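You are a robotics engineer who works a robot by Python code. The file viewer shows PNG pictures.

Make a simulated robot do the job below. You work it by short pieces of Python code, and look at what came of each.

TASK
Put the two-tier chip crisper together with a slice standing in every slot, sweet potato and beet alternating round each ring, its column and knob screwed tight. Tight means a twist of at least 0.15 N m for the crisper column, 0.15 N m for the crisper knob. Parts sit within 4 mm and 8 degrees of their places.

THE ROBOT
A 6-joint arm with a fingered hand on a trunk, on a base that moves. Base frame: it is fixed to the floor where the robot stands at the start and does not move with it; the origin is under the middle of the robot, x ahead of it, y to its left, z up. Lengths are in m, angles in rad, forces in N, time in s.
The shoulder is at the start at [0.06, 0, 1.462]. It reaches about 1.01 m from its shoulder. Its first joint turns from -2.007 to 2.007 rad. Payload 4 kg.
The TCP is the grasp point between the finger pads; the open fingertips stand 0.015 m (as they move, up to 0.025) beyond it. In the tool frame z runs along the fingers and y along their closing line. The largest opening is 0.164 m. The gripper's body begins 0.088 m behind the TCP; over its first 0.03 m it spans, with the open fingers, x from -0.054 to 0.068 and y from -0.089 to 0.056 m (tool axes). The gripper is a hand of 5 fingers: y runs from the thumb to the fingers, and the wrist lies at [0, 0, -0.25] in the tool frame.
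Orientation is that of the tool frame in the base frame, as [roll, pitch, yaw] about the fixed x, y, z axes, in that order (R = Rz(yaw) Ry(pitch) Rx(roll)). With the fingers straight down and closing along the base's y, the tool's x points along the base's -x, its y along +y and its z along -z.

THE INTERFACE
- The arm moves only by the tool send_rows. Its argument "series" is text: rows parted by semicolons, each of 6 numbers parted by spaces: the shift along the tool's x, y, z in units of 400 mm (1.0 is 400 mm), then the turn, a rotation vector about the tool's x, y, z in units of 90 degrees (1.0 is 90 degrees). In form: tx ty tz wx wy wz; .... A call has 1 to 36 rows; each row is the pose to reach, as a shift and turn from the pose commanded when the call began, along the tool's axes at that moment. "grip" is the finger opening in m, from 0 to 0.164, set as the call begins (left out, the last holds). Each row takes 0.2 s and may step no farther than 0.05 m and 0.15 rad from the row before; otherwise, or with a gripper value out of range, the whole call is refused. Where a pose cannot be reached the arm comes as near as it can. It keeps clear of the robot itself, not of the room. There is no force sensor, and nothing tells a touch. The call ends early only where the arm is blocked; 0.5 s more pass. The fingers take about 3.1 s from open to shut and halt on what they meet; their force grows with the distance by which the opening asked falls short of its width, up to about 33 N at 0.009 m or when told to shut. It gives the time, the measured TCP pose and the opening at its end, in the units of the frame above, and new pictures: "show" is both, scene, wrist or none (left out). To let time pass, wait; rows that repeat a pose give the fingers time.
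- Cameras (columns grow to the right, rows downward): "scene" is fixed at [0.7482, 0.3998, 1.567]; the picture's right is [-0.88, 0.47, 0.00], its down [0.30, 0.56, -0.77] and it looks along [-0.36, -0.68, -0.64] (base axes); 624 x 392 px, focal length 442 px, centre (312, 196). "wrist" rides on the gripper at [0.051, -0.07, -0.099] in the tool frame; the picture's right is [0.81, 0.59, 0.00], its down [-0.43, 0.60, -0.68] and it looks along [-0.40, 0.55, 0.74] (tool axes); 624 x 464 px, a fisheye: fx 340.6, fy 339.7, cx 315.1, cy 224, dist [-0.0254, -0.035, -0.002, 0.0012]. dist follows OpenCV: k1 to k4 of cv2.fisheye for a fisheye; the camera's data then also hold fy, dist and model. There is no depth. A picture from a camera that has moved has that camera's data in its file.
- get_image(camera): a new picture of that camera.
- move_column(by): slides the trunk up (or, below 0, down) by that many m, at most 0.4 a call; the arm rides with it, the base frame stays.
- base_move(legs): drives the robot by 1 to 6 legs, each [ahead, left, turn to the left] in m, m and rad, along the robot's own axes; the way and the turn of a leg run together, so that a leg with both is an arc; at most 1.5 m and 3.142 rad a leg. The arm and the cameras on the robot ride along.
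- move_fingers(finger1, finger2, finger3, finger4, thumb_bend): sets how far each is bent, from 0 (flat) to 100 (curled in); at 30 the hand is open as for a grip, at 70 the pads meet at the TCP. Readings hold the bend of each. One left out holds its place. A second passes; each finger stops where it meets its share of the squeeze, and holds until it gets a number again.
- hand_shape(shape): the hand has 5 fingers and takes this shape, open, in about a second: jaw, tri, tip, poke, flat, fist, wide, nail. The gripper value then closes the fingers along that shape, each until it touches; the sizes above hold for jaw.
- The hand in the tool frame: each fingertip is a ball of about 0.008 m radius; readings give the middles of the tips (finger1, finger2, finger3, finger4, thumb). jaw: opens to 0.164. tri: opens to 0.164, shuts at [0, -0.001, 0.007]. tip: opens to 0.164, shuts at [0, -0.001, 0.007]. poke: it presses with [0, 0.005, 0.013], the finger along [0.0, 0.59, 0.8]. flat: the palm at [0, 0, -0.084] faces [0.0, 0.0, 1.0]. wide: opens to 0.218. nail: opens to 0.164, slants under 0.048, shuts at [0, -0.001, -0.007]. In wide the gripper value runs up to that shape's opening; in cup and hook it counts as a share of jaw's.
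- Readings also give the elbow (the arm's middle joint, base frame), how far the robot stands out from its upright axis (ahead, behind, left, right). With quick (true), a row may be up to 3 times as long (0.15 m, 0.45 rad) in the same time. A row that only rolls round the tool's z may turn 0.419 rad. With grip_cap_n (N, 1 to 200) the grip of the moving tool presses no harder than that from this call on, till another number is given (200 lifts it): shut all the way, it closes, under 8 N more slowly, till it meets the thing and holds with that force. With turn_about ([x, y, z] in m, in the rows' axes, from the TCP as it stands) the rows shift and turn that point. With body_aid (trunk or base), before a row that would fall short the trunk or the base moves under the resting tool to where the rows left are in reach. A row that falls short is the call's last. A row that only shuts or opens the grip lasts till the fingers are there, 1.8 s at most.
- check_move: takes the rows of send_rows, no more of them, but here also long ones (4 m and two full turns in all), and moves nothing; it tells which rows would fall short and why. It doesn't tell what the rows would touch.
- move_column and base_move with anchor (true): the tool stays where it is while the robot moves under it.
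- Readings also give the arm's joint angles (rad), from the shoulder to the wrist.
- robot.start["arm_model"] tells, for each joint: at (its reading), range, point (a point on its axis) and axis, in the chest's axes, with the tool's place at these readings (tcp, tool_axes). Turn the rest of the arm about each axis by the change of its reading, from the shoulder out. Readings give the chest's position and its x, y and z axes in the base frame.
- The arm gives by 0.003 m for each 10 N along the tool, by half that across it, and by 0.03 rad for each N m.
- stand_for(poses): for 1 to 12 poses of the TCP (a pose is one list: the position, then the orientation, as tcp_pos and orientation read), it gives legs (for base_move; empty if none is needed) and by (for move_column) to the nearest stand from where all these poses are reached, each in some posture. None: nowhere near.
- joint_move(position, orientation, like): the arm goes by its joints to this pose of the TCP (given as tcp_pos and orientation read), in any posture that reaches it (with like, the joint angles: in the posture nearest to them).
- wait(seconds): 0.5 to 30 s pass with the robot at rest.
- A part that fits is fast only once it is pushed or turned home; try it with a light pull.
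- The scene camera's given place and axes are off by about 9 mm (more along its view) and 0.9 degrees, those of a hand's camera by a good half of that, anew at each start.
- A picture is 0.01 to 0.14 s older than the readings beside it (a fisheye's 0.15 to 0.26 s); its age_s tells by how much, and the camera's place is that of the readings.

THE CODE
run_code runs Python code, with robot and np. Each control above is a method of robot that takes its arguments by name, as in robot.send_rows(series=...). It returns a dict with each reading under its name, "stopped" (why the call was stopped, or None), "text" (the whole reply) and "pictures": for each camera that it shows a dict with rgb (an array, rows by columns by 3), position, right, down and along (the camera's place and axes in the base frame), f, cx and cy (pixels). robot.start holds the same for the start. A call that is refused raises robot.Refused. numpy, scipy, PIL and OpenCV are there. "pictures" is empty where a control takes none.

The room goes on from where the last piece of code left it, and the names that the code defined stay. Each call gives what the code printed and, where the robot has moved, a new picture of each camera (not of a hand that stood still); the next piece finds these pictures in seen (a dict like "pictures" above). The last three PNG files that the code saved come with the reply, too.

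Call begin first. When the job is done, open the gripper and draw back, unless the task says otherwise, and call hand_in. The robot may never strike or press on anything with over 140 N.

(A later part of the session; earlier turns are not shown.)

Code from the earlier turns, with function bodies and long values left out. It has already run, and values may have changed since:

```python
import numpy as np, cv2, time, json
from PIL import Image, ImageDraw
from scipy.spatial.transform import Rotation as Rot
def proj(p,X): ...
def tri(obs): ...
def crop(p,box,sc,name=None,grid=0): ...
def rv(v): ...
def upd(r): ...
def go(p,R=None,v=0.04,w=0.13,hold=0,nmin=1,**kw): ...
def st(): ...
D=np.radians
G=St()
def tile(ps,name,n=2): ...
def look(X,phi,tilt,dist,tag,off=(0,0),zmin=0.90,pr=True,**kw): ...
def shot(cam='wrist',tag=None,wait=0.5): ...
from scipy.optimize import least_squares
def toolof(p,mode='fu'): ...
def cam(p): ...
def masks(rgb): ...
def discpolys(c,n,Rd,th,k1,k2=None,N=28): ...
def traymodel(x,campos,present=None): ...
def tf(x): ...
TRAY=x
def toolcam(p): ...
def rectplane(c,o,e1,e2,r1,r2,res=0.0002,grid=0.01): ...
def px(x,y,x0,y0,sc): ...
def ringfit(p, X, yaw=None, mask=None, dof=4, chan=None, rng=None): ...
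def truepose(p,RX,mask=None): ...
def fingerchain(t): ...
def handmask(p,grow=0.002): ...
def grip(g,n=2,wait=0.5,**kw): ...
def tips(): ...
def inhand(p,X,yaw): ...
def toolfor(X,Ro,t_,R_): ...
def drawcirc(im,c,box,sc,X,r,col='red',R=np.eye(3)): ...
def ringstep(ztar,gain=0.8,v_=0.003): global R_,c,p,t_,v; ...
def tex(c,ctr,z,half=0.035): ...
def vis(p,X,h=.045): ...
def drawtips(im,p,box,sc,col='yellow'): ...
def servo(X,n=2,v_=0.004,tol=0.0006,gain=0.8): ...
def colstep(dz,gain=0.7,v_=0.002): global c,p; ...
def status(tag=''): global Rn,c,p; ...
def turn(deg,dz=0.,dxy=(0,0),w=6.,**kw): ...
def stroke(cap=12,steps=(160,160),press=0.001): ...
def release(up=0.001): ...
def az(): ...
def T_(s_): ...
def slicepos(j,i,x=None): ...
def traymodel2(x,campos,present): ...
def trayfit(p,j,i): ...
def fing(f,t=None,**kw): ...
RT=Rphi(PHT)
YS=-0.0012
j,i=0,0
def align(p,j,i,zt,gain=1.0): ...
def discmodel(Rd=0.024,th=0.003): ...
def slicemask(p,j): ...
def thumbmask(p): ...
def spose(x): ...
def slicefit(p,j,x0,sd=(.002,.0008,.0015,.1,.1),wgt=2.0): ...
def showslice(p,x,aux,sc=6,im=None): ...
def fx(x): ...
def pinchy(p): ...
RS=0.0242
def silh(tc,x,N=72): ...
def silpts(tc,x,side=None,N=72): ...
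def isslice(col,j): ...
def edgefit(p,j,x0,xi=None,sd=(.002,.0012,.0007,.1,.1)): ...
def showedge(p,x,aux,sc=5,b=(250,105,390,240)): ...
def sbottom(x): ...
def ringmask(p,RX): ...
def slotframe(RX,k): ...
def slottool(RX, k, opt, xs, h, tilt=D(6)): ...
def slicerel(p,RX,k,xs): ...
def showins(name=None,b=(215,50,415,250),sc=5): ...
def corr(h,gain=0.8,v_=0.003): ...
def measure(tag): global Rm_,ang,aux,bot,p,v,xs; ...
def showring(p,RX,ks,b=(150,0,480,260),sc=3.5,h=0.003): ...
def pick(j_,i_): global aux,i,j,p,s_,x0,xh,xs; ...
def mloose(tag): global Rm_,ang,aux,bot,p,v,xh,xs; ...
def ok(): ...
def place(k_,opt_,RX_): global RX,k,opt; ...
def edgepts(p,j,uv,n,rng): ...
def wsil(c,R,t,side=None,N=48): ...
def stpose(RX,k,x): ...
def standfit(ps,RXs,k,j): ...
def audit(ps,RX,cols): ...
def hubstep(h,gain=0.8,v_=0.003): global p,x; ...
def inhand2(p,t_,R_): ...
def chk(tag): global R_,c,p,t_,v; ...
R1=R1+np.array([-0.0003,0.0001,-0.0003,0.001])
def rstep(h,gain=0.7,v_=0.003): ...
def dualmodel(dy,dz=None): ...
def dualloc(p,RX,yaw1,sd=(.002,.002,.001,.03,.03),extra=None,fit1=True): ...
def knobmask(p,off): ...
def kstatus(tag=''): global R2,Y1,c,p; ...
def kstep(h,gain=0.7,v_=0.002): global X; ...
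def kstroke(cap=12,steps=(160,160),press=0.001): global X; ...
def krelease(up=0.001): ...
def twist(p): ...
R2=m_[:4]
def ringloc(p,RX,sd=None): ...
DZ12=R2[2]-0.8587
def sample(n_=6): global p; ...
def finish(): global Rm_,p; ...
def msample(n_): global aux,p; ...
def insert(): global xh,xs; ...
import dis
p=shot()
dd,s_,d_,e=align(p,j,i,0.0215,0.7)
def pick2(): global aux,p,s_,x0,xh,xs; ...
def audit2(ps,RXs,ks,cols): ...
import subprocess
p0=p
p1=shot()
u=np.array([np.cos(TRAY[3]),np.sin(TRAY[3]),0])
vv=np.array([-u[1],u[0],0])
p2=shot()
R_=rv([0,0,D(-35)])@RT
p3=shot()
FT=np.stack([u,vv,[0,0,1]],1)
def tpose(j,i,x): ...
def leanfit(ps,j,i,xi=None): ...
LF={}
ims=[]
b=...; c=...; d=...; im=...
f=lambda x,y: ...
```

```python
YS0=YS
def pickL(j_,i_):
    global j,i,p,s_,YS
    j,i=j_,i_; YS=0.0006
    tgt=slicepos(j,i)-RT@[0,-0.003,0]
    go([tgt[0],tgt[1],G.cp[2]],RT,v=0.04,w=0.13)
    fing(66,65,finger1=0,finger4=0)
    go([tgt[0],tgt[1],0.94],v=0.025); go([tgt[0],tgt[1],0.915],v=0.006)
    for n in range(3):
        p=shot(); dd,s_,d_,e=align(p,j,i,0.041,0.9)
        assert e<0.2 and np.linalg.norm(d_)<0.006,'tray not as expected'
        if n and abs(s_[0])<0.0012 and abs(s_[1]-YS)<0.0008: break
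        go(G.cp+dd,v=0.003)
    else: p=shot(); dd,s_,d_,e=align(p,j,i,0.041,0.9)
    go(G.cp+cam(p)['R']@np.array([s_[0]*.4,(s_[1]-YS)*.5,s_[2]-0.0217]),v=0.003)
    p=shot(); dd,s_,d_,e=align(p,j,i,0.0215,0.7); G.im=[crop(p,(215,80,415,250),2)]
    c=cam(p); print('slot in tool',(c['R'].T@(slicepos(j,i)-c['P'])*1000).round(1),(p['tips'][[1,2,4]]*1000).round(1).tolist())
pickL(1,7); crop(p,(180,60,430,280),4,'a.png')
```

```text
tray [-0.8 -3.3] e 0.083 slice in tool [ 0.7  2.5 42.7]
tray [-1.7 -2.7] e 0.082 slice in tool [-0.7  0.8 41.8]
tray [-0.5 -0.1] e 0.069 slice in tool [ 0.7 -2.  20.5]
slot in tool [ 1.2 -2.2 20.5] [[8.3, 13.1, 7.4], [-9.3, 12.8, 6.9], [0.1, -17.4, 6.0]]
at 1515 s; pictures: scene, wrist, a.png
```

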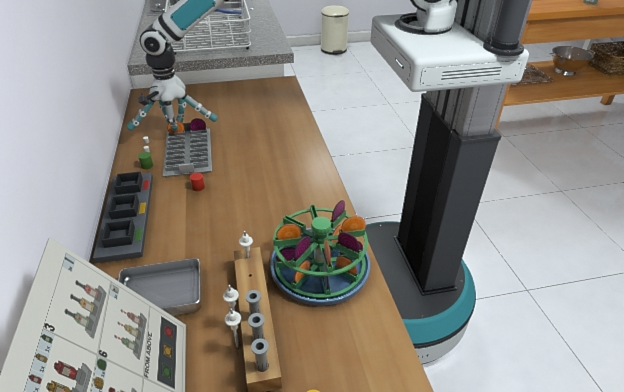

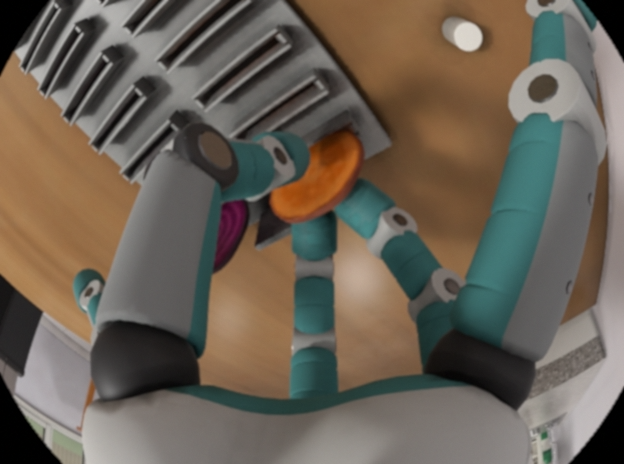

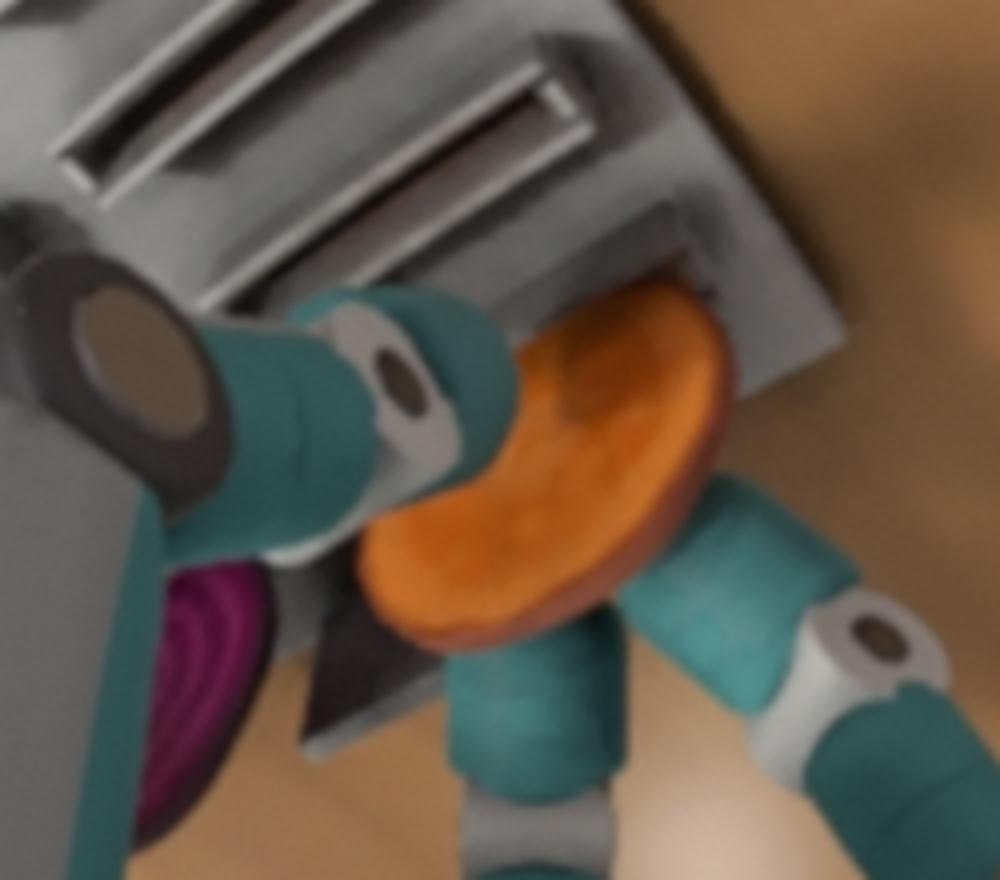

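```python
go(G.cp+[0,0,0.0008]+cam(p)['R']@np.array([0.0004,0,0]),v=0.002)
pick2(); tile(G.im,'a.png',3)
L=np.array(msample(4)); print([(round(sbottom(q)[1]*1e3,1),fx(q)) for q in L])
```

```text
tray [-0.9 -0.4] e 0.050 slice in tool [-0.9 -1.3 22.3]
in hand x -0.9 y 0.7 z 22.3 lean 0.0 yaw 0.0 -> x -1.4 y 0.6 z 22.1 lean 2.8 yaw 1.0 e 0.27 n 47 tips [[5.2, 8.3, 7.1], [-7.5, 7.8, 8.3], [-0.1, -6.6, 7.7]] [-17. -18.]
[(np.float64(-3.0), 'x -1.4 y -0.1 z 21.8 lean 4.3 yaw 0.7'), (np.float64(-1.3), 'x -1.4 y 0.4 z 21.9 lean 2.5 yaw 1.2'), (np.float64(-2.1), 'x -1.4 y 0.6 z 22.1 lean 3.9 yaw 1.0'), (np.float64(-2.9), 'x -1.3 y 0.6 z 21.8 lean 5.2 yaw 0.9')]
at 1530 s; pictures: scene, wrist, a.png
```

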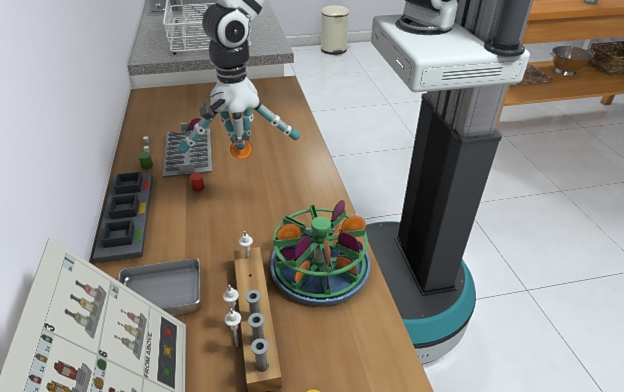

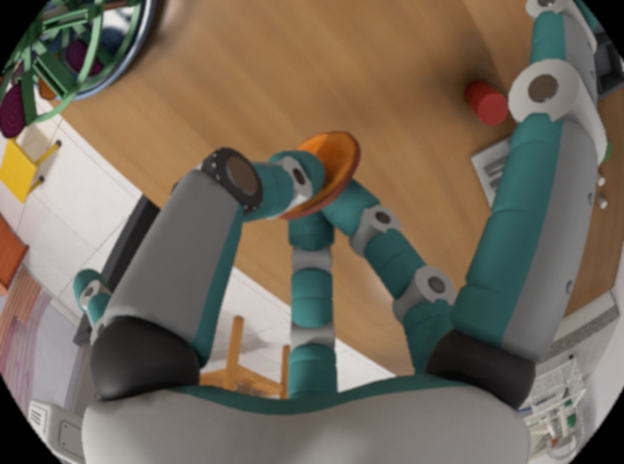

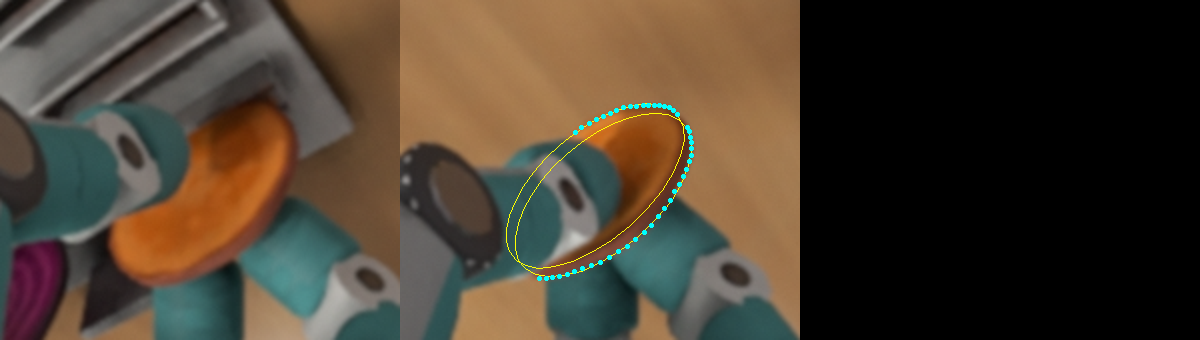

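```python
xh=L.mean(0); G.im=[]
try:
    place(6,1,R2)
finally:
    if G.im: tile(G.im,'a.png',3)
print(G.r['joint angles'])
```

```text
hover mean x -1.2 y 1.2 z 22.0 lean 5.8 yaw 2.1 foot [-1.6 -3.4 -2.5 -2.6 -2.7 -2.5 -3.9 -2.1 -4. ]
hover | x -1.3 y 1.3 z 22.0 lean 5.6 yaw 2.2 e 0.31 n 38 | ring [-0.8  0.6 -0.4] 0.3 e 4.4 | r,t,h [-1.2  0.8 22.6] [ 1.9 -1.9] arm [0.2 1.7 0.8]
fix | x -1.1 y 1.2 z 21.9 lean 5.7 yaw 2.3 e 0.30 n 40 | ring [-0.8  0.3 -1. ] 0.4 e 4.2 | r,t,h [-1.5  0.6 20.4] [ 1.9 -1.9] arm [1.  2.4 0.5]
fix | x -0.8 y 0.8 z 21.6 lean 6.6 yaw 2.1 e 0.59 n 43 | ring [-0.4 -0.4 -0.4] 0.4 e 3.8 | r,t,h [ 0.1  0.1 19. ] [ 1.9 -1.8] arm [1.1 1.2 0.2]
in | x -1.1 y 1.0 z 21.3 lean 6.1 yaw 2.3 e 0.70 n 42 | ring [-0.   0.7 -1.1] 0.3 e 4.1 | r,t,h [-0.3 -0.6 11.6] [ 1.8 -1.8] arm [ 0.9  2.9 -0.9]
down | x -0.9 y 1.2 z 21.0 lean 5.8 yaw 1.9 e 0.31 n 29 | ring [-0.2  0.4  0. ] 0.3 e 4.1 | r,t,h [ 0.2 -0.   4.6] [ 1.9 -1.7] arm [0.9 2.2 1.4]
down2 | x -0.8 y 1.1 z 20.7 lean 5.8 yaw 1.7 e 0.30 n 29 | ring [ 0.1  0.8 -1.2] 0.3 e 3.9 | r,t,h [-0.  -0.3  3. ] [ 1.9 -1.7] arm [0.9 2.8 0. ]
[-0.742, 0.572, 0.0, 1.862, 0.241, 0.668, -2.592]
at 1561 s; pictures: scene, wrist, a.png
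```

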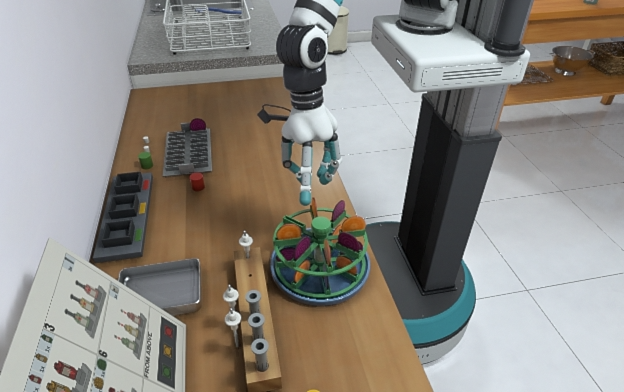

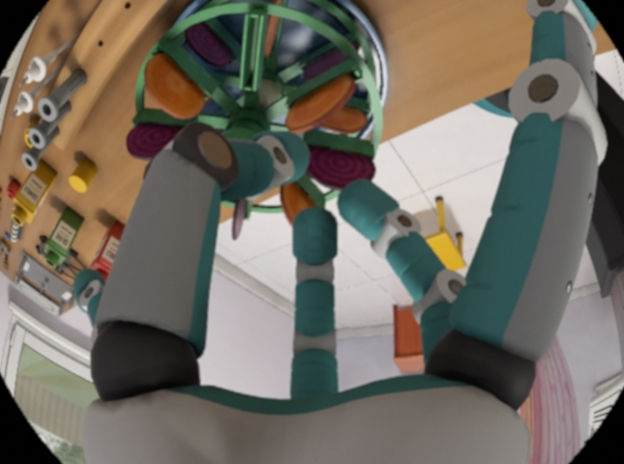

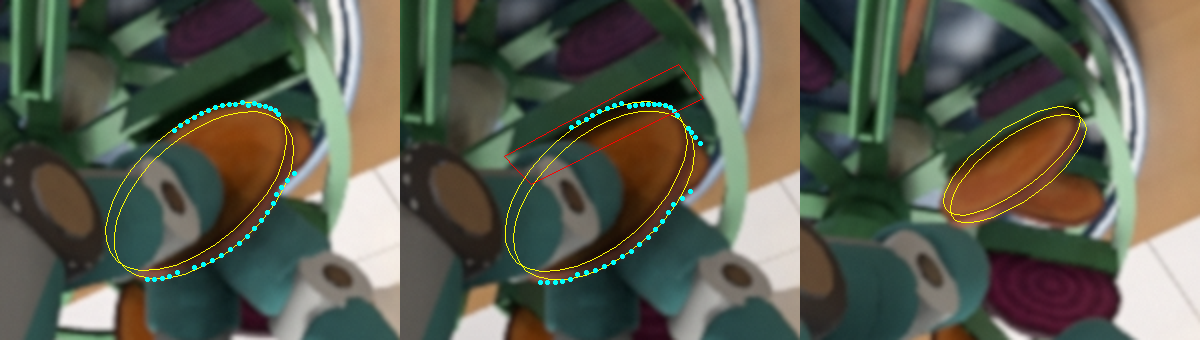

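```python
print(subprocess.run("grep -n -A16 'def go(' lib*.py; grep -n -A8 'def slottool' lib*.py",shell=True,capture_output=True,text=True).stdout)
print(np.degrees(Rot.from_matrix(RT@G.cR.T).as_rotvec()), np.degrees(Rot.from_matrix(G.cR.T@RT).as_rotvec()))
for kk,oo in ((5,1),(6,1),(7,-1),(7,1)):
    P,R=slottool(R2,kk,oo,xh,0.0215,D(8)); print(kk,oo,P,np.degrees(Rot.from_matrix(RT.T@R).as_rotvec()))
```

```text
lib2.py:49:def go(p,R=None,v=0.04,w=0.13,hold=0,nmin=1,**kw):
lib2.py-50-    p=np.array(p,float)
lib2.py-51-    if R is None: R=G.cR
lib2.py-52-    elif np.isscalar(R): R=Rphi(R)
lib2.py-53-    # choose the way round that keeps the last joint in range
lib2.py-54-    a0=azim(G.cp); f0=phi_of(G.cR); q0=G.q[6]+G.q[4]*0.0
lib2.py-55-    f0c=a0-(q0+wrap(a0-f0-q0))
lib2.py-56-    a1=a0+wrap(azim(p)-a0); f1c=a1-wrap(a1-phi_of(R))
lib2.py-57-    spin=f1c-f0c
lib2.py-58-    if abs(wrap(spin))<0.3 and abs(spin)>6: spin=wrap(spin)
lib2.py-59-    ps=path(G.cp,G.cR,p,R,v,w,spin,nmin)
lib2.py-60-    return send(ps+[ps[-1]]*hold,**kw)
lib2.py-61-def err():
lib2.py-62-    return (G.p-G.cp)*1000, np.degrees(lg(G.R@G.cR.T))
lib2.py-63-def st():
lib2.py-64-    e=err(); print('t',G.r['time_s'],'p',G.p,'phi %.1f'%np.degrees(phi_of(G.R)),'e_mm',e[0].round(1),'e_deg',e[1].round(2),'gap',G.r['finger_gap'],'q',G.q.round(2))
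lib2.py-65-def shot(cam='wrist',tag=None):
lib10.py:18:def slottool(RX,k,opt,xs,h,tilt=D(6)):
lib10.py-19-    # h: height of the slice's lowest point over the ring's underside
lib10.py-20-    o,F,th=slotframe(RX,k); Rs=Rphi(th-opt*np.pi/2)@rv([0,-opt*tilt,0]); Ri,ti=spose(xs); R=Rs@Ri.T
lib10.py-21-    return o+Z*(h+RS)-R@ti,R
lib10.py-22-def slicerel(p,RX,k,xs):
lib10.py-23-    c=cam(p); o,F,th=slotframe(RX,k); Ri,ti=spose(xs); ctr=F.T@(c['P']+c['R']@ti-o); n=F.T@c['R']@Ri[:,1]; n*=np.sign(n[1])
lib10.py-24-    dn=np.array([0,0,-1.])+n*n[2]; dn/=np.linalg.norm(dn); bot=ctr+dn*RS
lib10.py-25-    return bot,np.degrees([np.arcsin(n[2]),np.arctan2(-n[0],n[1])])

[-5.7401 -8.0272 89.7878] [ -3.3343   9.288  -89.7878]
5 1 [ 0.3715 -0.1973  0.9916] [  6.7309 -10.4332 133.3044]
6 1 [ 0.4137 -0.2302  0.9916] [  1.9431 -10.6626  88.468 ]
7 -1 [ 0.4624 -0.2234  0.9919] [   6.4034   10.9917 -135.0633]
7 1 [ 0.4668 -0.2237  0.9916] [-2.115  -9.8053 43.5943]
at 1561 s; pictures: none, as the robot has not moved
```

```python
go([G.cp[0],G.cp[1],1.045],v=0.025)
pickL(0,7); crop(p,(180,60,430,280),4,'a.png')
```

```text
tray [-1.  -4.2] e 0.084 slice in tool [ 1.3  2.1 44.5]
tray [-1.  -3.1] e 0.082 slice in tool [ 0.   1.3 40.8]
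tray [-1.  -2.1] e 0.070 slice in tool [ 0.4 -1.1 21.2]
slot in tool [ 0.7 -3.4 21.2] [[10.5, 13.1, 5.8], [-10.2, 13.3, 6.7], [0.3, -18.0, 7.5]]
at 1579 s; pictures: scene, wrist, a.png
```

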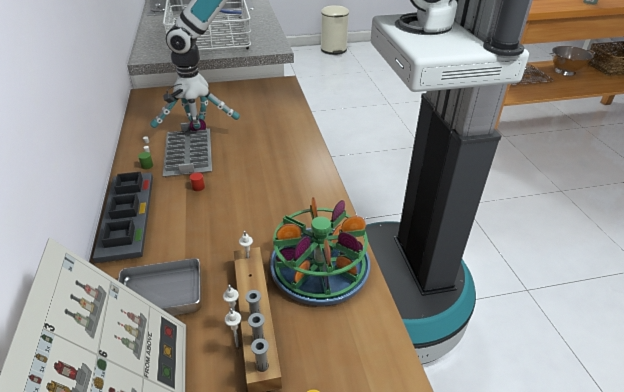

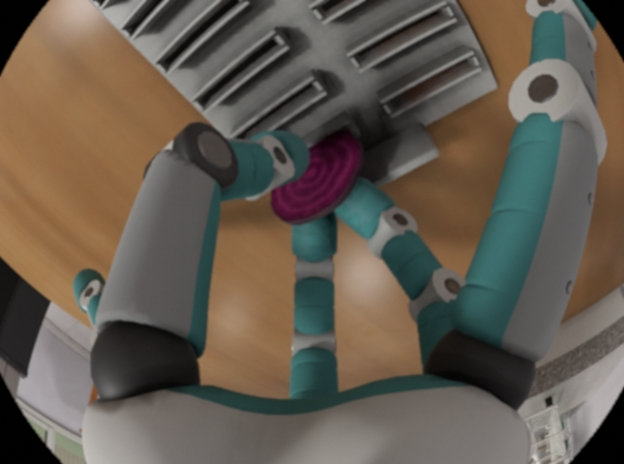

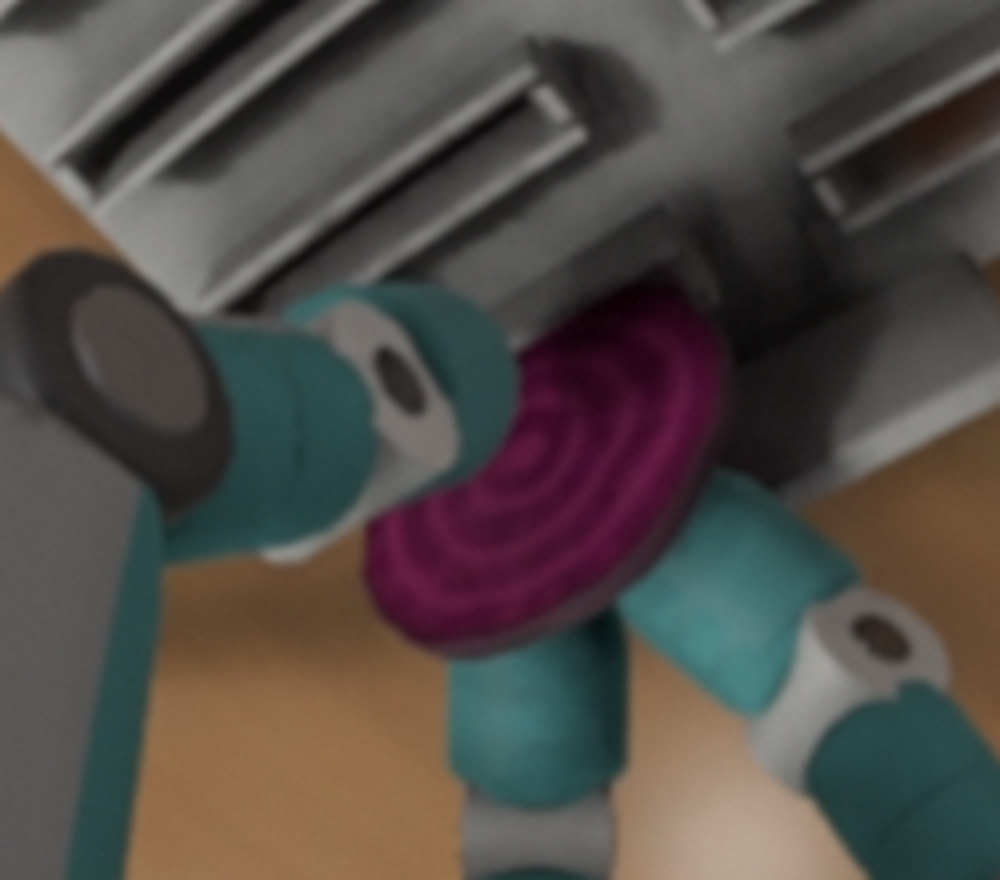

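```python
pick2(); tile(G.im,'a.png',3)
L=np.array(msample(5)); print([(round(sbottom(q)[1]*1e3,1),fx(q)) for q in L])
```

```text
tray [-0.9 -1.5] e 0.037 slice in tool [ 0.3 -1.7 21.1]
in hand x 0.3 y 0.6 z 21.1 lean 0.0 yaw 0.0 -> x 0.1 y 0.8 z 20.9 lean 5.6 yaw -2.2 e 0.37 n 48 tips [[6.6, 7.5, 8.0], [-5.0, 9.3, 8.2], [0.3, -7.1, 7.4]] [-17. -18.]
[(np.float64(-3.0), 'x 0.1 y 0.8 z 20.9 lean 5.6 yaw -2.2'), (np.float64(-3.0), 'x 0.1 y 0.8 z 20.9 lean 5.6 yaw -2.3'), (np.float64(-3.0), 'x 0.1 y 0.8 z 20.9 lean 5.6 yaw -2.2'), (np.float64(-3.0), 'x 0.1 y 0.8 z 20.9 lean 5.6 yaw -2.2'), (np.float64(-3.0), 'x 0.1 y 0.8 z 20.9 lean 5.6 yaw -2.2')]
at 1592 s; pictures: scene, wrist, a.png
```

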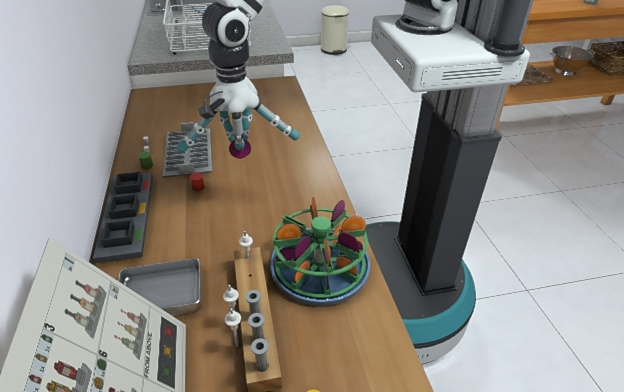

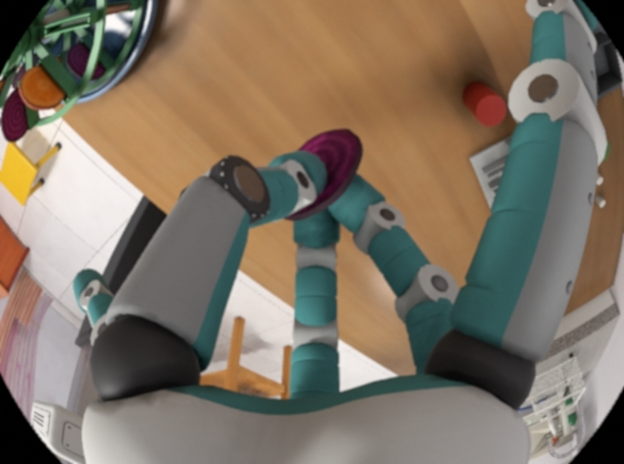

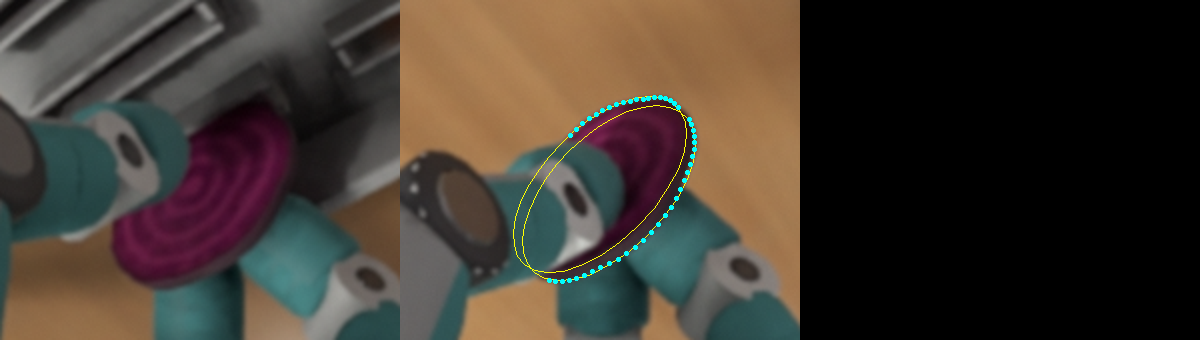

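```python
xh=L.mean(0); G.im=[]
try:
    place(7,-1,R2)
finally:
    if G.im: tile(G.im,'a.png',3)
print(G.r['joint angles'])
```

```text
hover mean x 0.5 y 0.7 z 20.9 lean 5.0 yaw -2.0 foot [-2.6 -2.6 -2.7]
hover | x 0.6 y 0.6 z 20.7 lean 5.0 yaw -2.1 e 0.42 n 44 | ring [-0.8 -0.5  0.2] 0.1 e 4.1 | r,t,h [-0.6  2.1 21.9] [ 0.5 -0.6] arm [0.7 0.7 0.5]
fix | x 0.2 y 0.6 z 20.8 lean 5.1 yaw -1.9 e 0.49 n 42 | ring [-0.  -0.3  0.1] 0.2 e 3.9 | r,t,h [ 0.2  0.3 19.6] [ 0.6 -0.7] arm [ 1.4  0.4 -0. ]
in | x 0.3 y 0.7 z 20.8 lean 4.9 yaw -2.2 e 0.47 n 36 | ring [-0.5  0.1 -0.3] 0.2 e 4.2 | r,t,h [-1.1 -0.1 11.9] [ 0.6 -0.6] arm [ 0.1  1.8 -0.6]
down | x 0.3 y 0.6 z 20.8 lean 5.0 yaw -2.1 e 0.53 n 26 | ring [ 0.5  0.6 -0.6] 0.1 e 4.4 | r,t,h [-0.7 -0.1  4.1] [ 0.6 -0.6] arm [ 1.   2.4 -0.1]
[-0.716, 0.646, 0.0, 1.73, 0.225, 0.684, -0.175]
at 1611 s; pictures: scene, wrist, a.png
```

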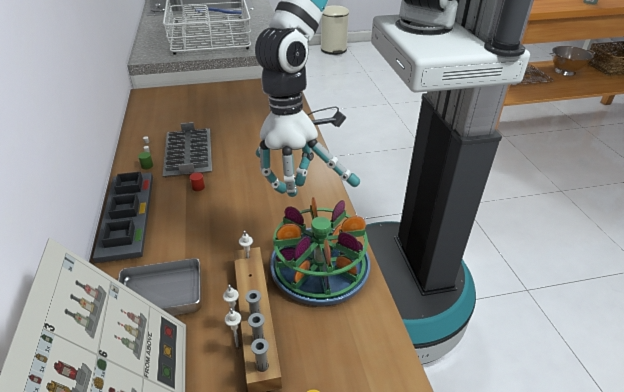

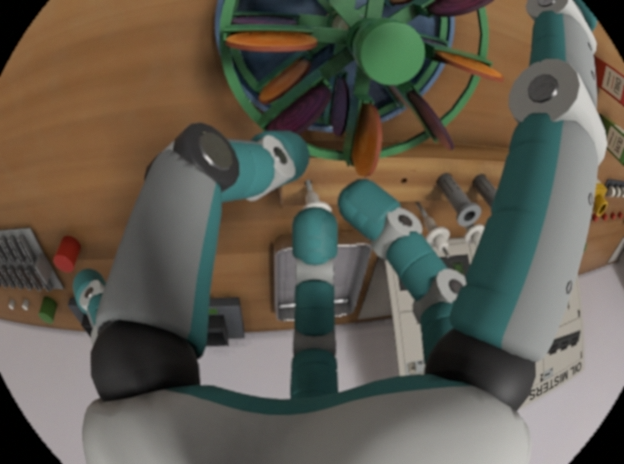

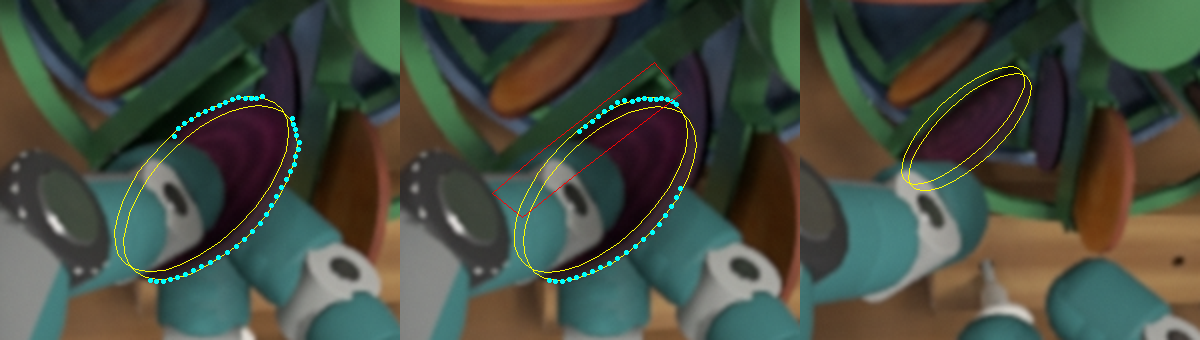

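```python
go([G.cp[0],G.cp[1],1.07],v=0.025); upd(robot.hand_shape(shape='wide'))
ps=[look(R2[:3]+[0,0,.02],D(f),0,0.24,'fin%d'%n,off=(0,-0.2),zmin=1.02,v=0.02) for n,f in enumerate((10,-60,80,150))]
RXs=[ringloc(p,R2)[0] for p in ps]; print((np.array(RXs)-R2)*[1000,1000,1000,57.3])
ims,xs_=audit2(ps,RXs,range(8),[1,0]*4); tile(ims,'a.png',2)
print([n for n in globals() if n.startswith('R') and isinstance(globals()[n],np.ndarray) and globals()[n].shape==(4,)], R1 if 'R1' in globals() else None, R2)
```

```text
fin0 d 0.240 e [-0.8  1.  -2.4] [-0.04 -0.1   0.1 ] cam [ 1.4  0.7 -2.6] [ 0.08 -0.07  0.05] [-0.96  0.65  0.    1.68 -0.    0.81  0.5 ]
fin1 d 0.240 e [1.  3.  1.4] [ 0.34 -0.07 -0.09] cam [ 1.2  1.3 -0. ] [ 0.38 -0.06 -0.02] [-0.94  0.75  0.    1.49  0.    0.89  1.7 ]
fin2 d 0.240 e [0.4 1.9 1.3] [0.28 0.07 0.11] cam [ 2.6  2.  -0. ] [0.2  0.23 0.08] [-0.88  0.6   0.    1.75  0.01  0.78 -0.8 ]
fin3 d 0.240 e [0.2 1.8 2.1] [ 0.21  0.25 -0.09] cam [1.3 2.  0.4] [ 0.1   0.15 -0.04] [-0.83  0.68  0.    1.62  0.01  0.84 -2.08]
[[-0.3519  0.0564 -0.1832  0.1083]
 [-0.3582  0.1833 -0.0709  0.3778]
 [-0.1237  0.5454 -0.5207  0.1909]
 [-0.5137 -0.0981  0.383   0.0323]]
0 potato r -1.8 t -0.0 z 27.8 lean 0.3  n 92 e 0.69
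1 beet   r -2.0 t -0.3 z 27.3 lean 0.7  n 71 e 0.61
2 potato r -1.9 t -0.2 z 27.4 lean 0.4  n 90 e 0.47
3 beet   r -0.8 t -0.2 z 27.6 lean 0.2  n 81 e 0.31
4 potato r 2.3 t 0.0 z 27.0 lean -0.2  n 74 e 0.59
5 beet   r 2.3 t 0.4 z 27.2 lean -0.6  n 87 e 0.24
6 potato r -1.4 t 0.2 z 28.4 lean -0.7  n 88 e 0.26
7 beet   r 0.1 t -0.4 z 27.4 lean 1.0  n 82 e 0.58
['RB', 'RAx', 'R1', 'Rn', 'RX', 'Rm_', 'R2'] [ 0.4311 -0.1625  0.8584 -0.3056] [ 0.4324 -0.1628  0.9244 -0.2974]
at 1625 s; pictures: scene, wrist, a.png
```

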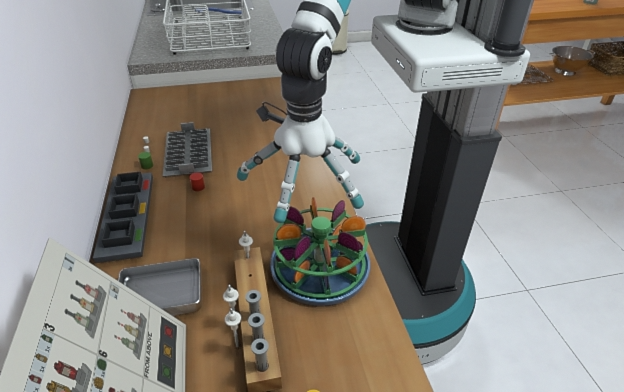

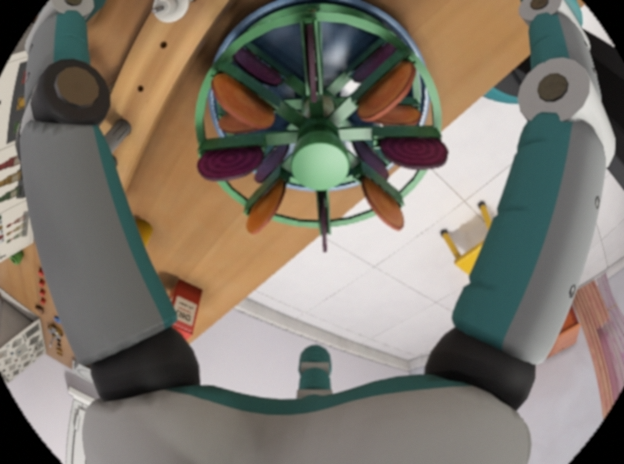

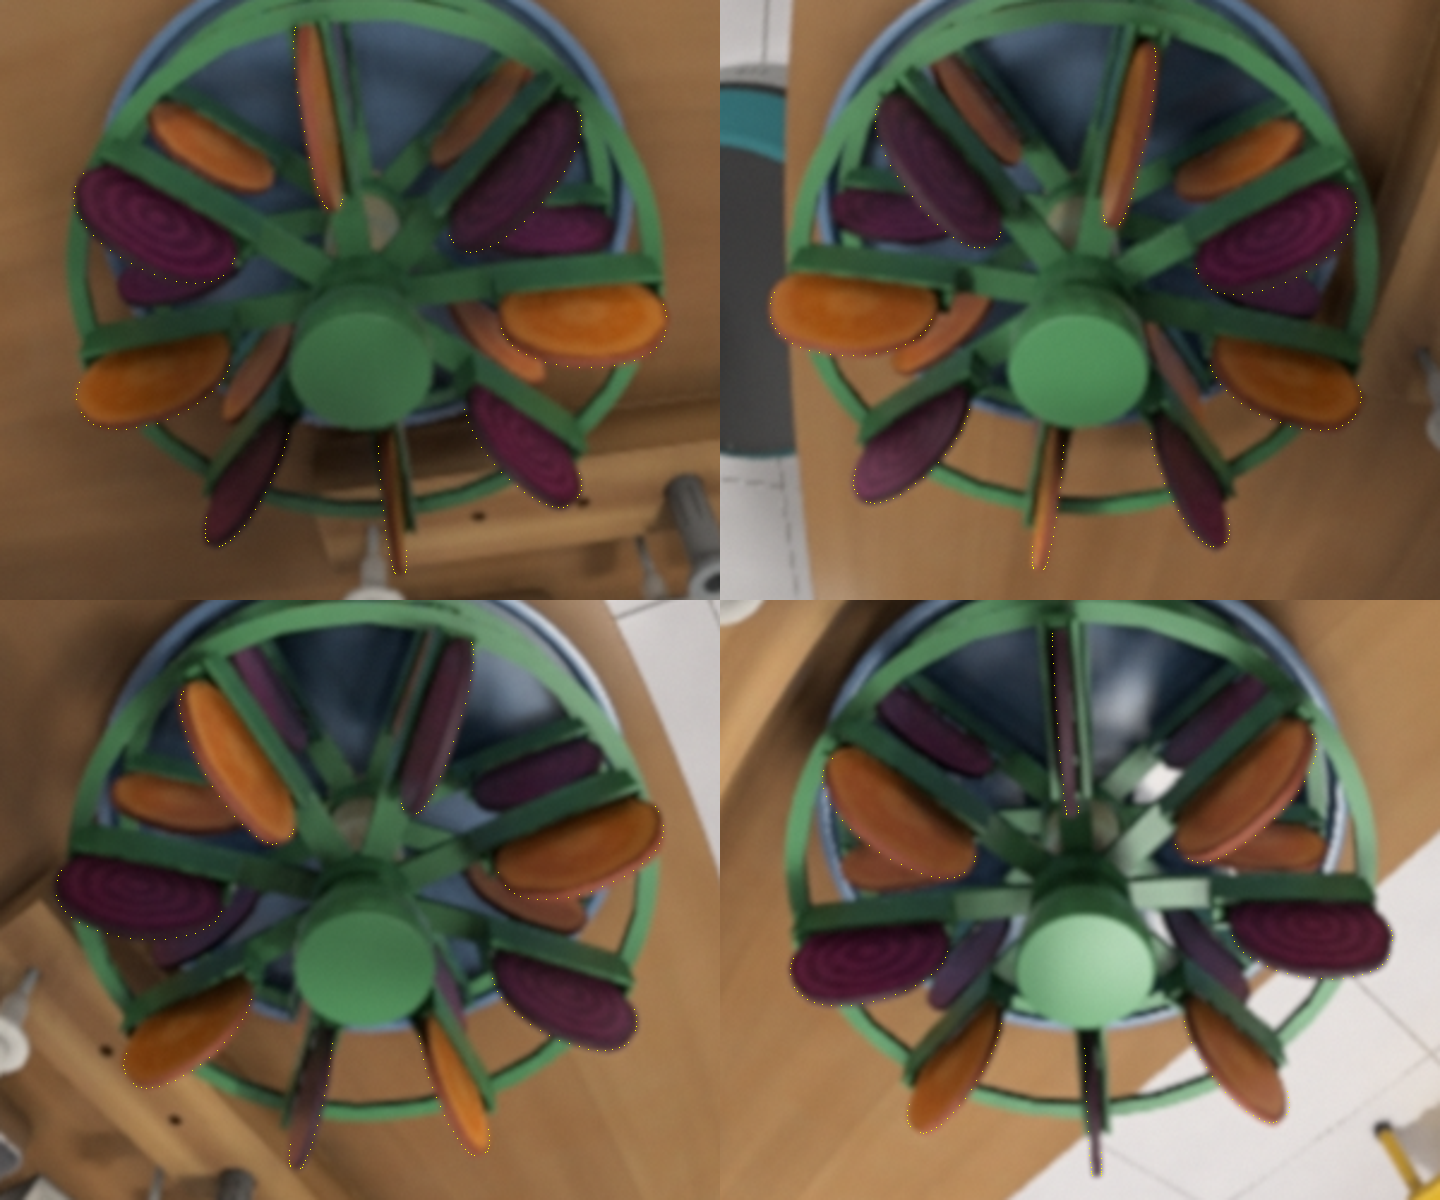

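```python
R1s=[]
for q,Rq in zip(ps,RXs):
    x4,y1,e=dualloc(q,Rq,R1[3]); R1s.append(np.r_[x4[:3]-[0,0,DZ12],y1]); print((x4-R2)*[1000,1000,1000,57.3],np.degrees(y1),e)
ims,xl_=audit2(ps,R1s,range(8),[0,1]*4); tile(ims,'a.png',2)
go([G.cp[0],G.cp[1],1.13],v=0.025)
go([0.47,-0.42,1.15],RT,v=0.04,w=0.13); upd(robot.hand_shape(shape='jaw')); st()
sc=shot('scene'); s0=robot.start['pictures']['scene']
tile([crop(s0,(0,60,420,392),2),crop(sc,(0,60,420,392),2)],'b.png',2)
crop(sc,(255,180,385,315),7,'c.png')
```

```text
[-0.3361  0.0507 -0.3536  0.0429] -18.304759485813026 3.5964534
[-0.3717  0.2043  0.0345  0.2562] -18.168324339565103 4.177192
[-0.1408  0.5807 -0.603   0.102 ] -17.994427314689986 4.036263
[-0.4956 -0.1264  0.4658  0.0526] -18.579134897140243 4.43187
0 beet   r 2.0 t -0.2 z 26.9 lean 0.2  n 67 e 0.57
1 potato r -2.5 t 0.7 z 25.4 lean -1.9  n 67 e 0.57
2 beet   r -0.5 t 0.0 z 26.6 lean 0.1  n 42 e 0.64
3 potato r -2.0 t -0.1 z 21.3 lean 0.2  n 32 e 0.44
4 beet   r 1.9 t 0.2 z 25.1 lean -1.1  n 60 e 0.82
5 potato r -0.7 t -0.1 z 25.6 lean 0.1  n 62 e 0.52
6 beet   r 3.4 t 1.0 z 23.9 lean -3.5  n 43 e 0.69
7 potato r 1.3 t -1.2 z 28.3 lean 3.5  n 38 e 0.38
t 1635.3 p [ 0.4698 -0.4171  1.1508] phi -105.7 e_mm [-0.2  2.9  0.8] e_deg [ 0.18 -0.11  0.12] gap 0.1635 q [-0.44  0.39  0.    1.8   0.    0.95  2.  ]
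at 1636 s; pictures: scene, wrist, a.png, b.png, c.png
```

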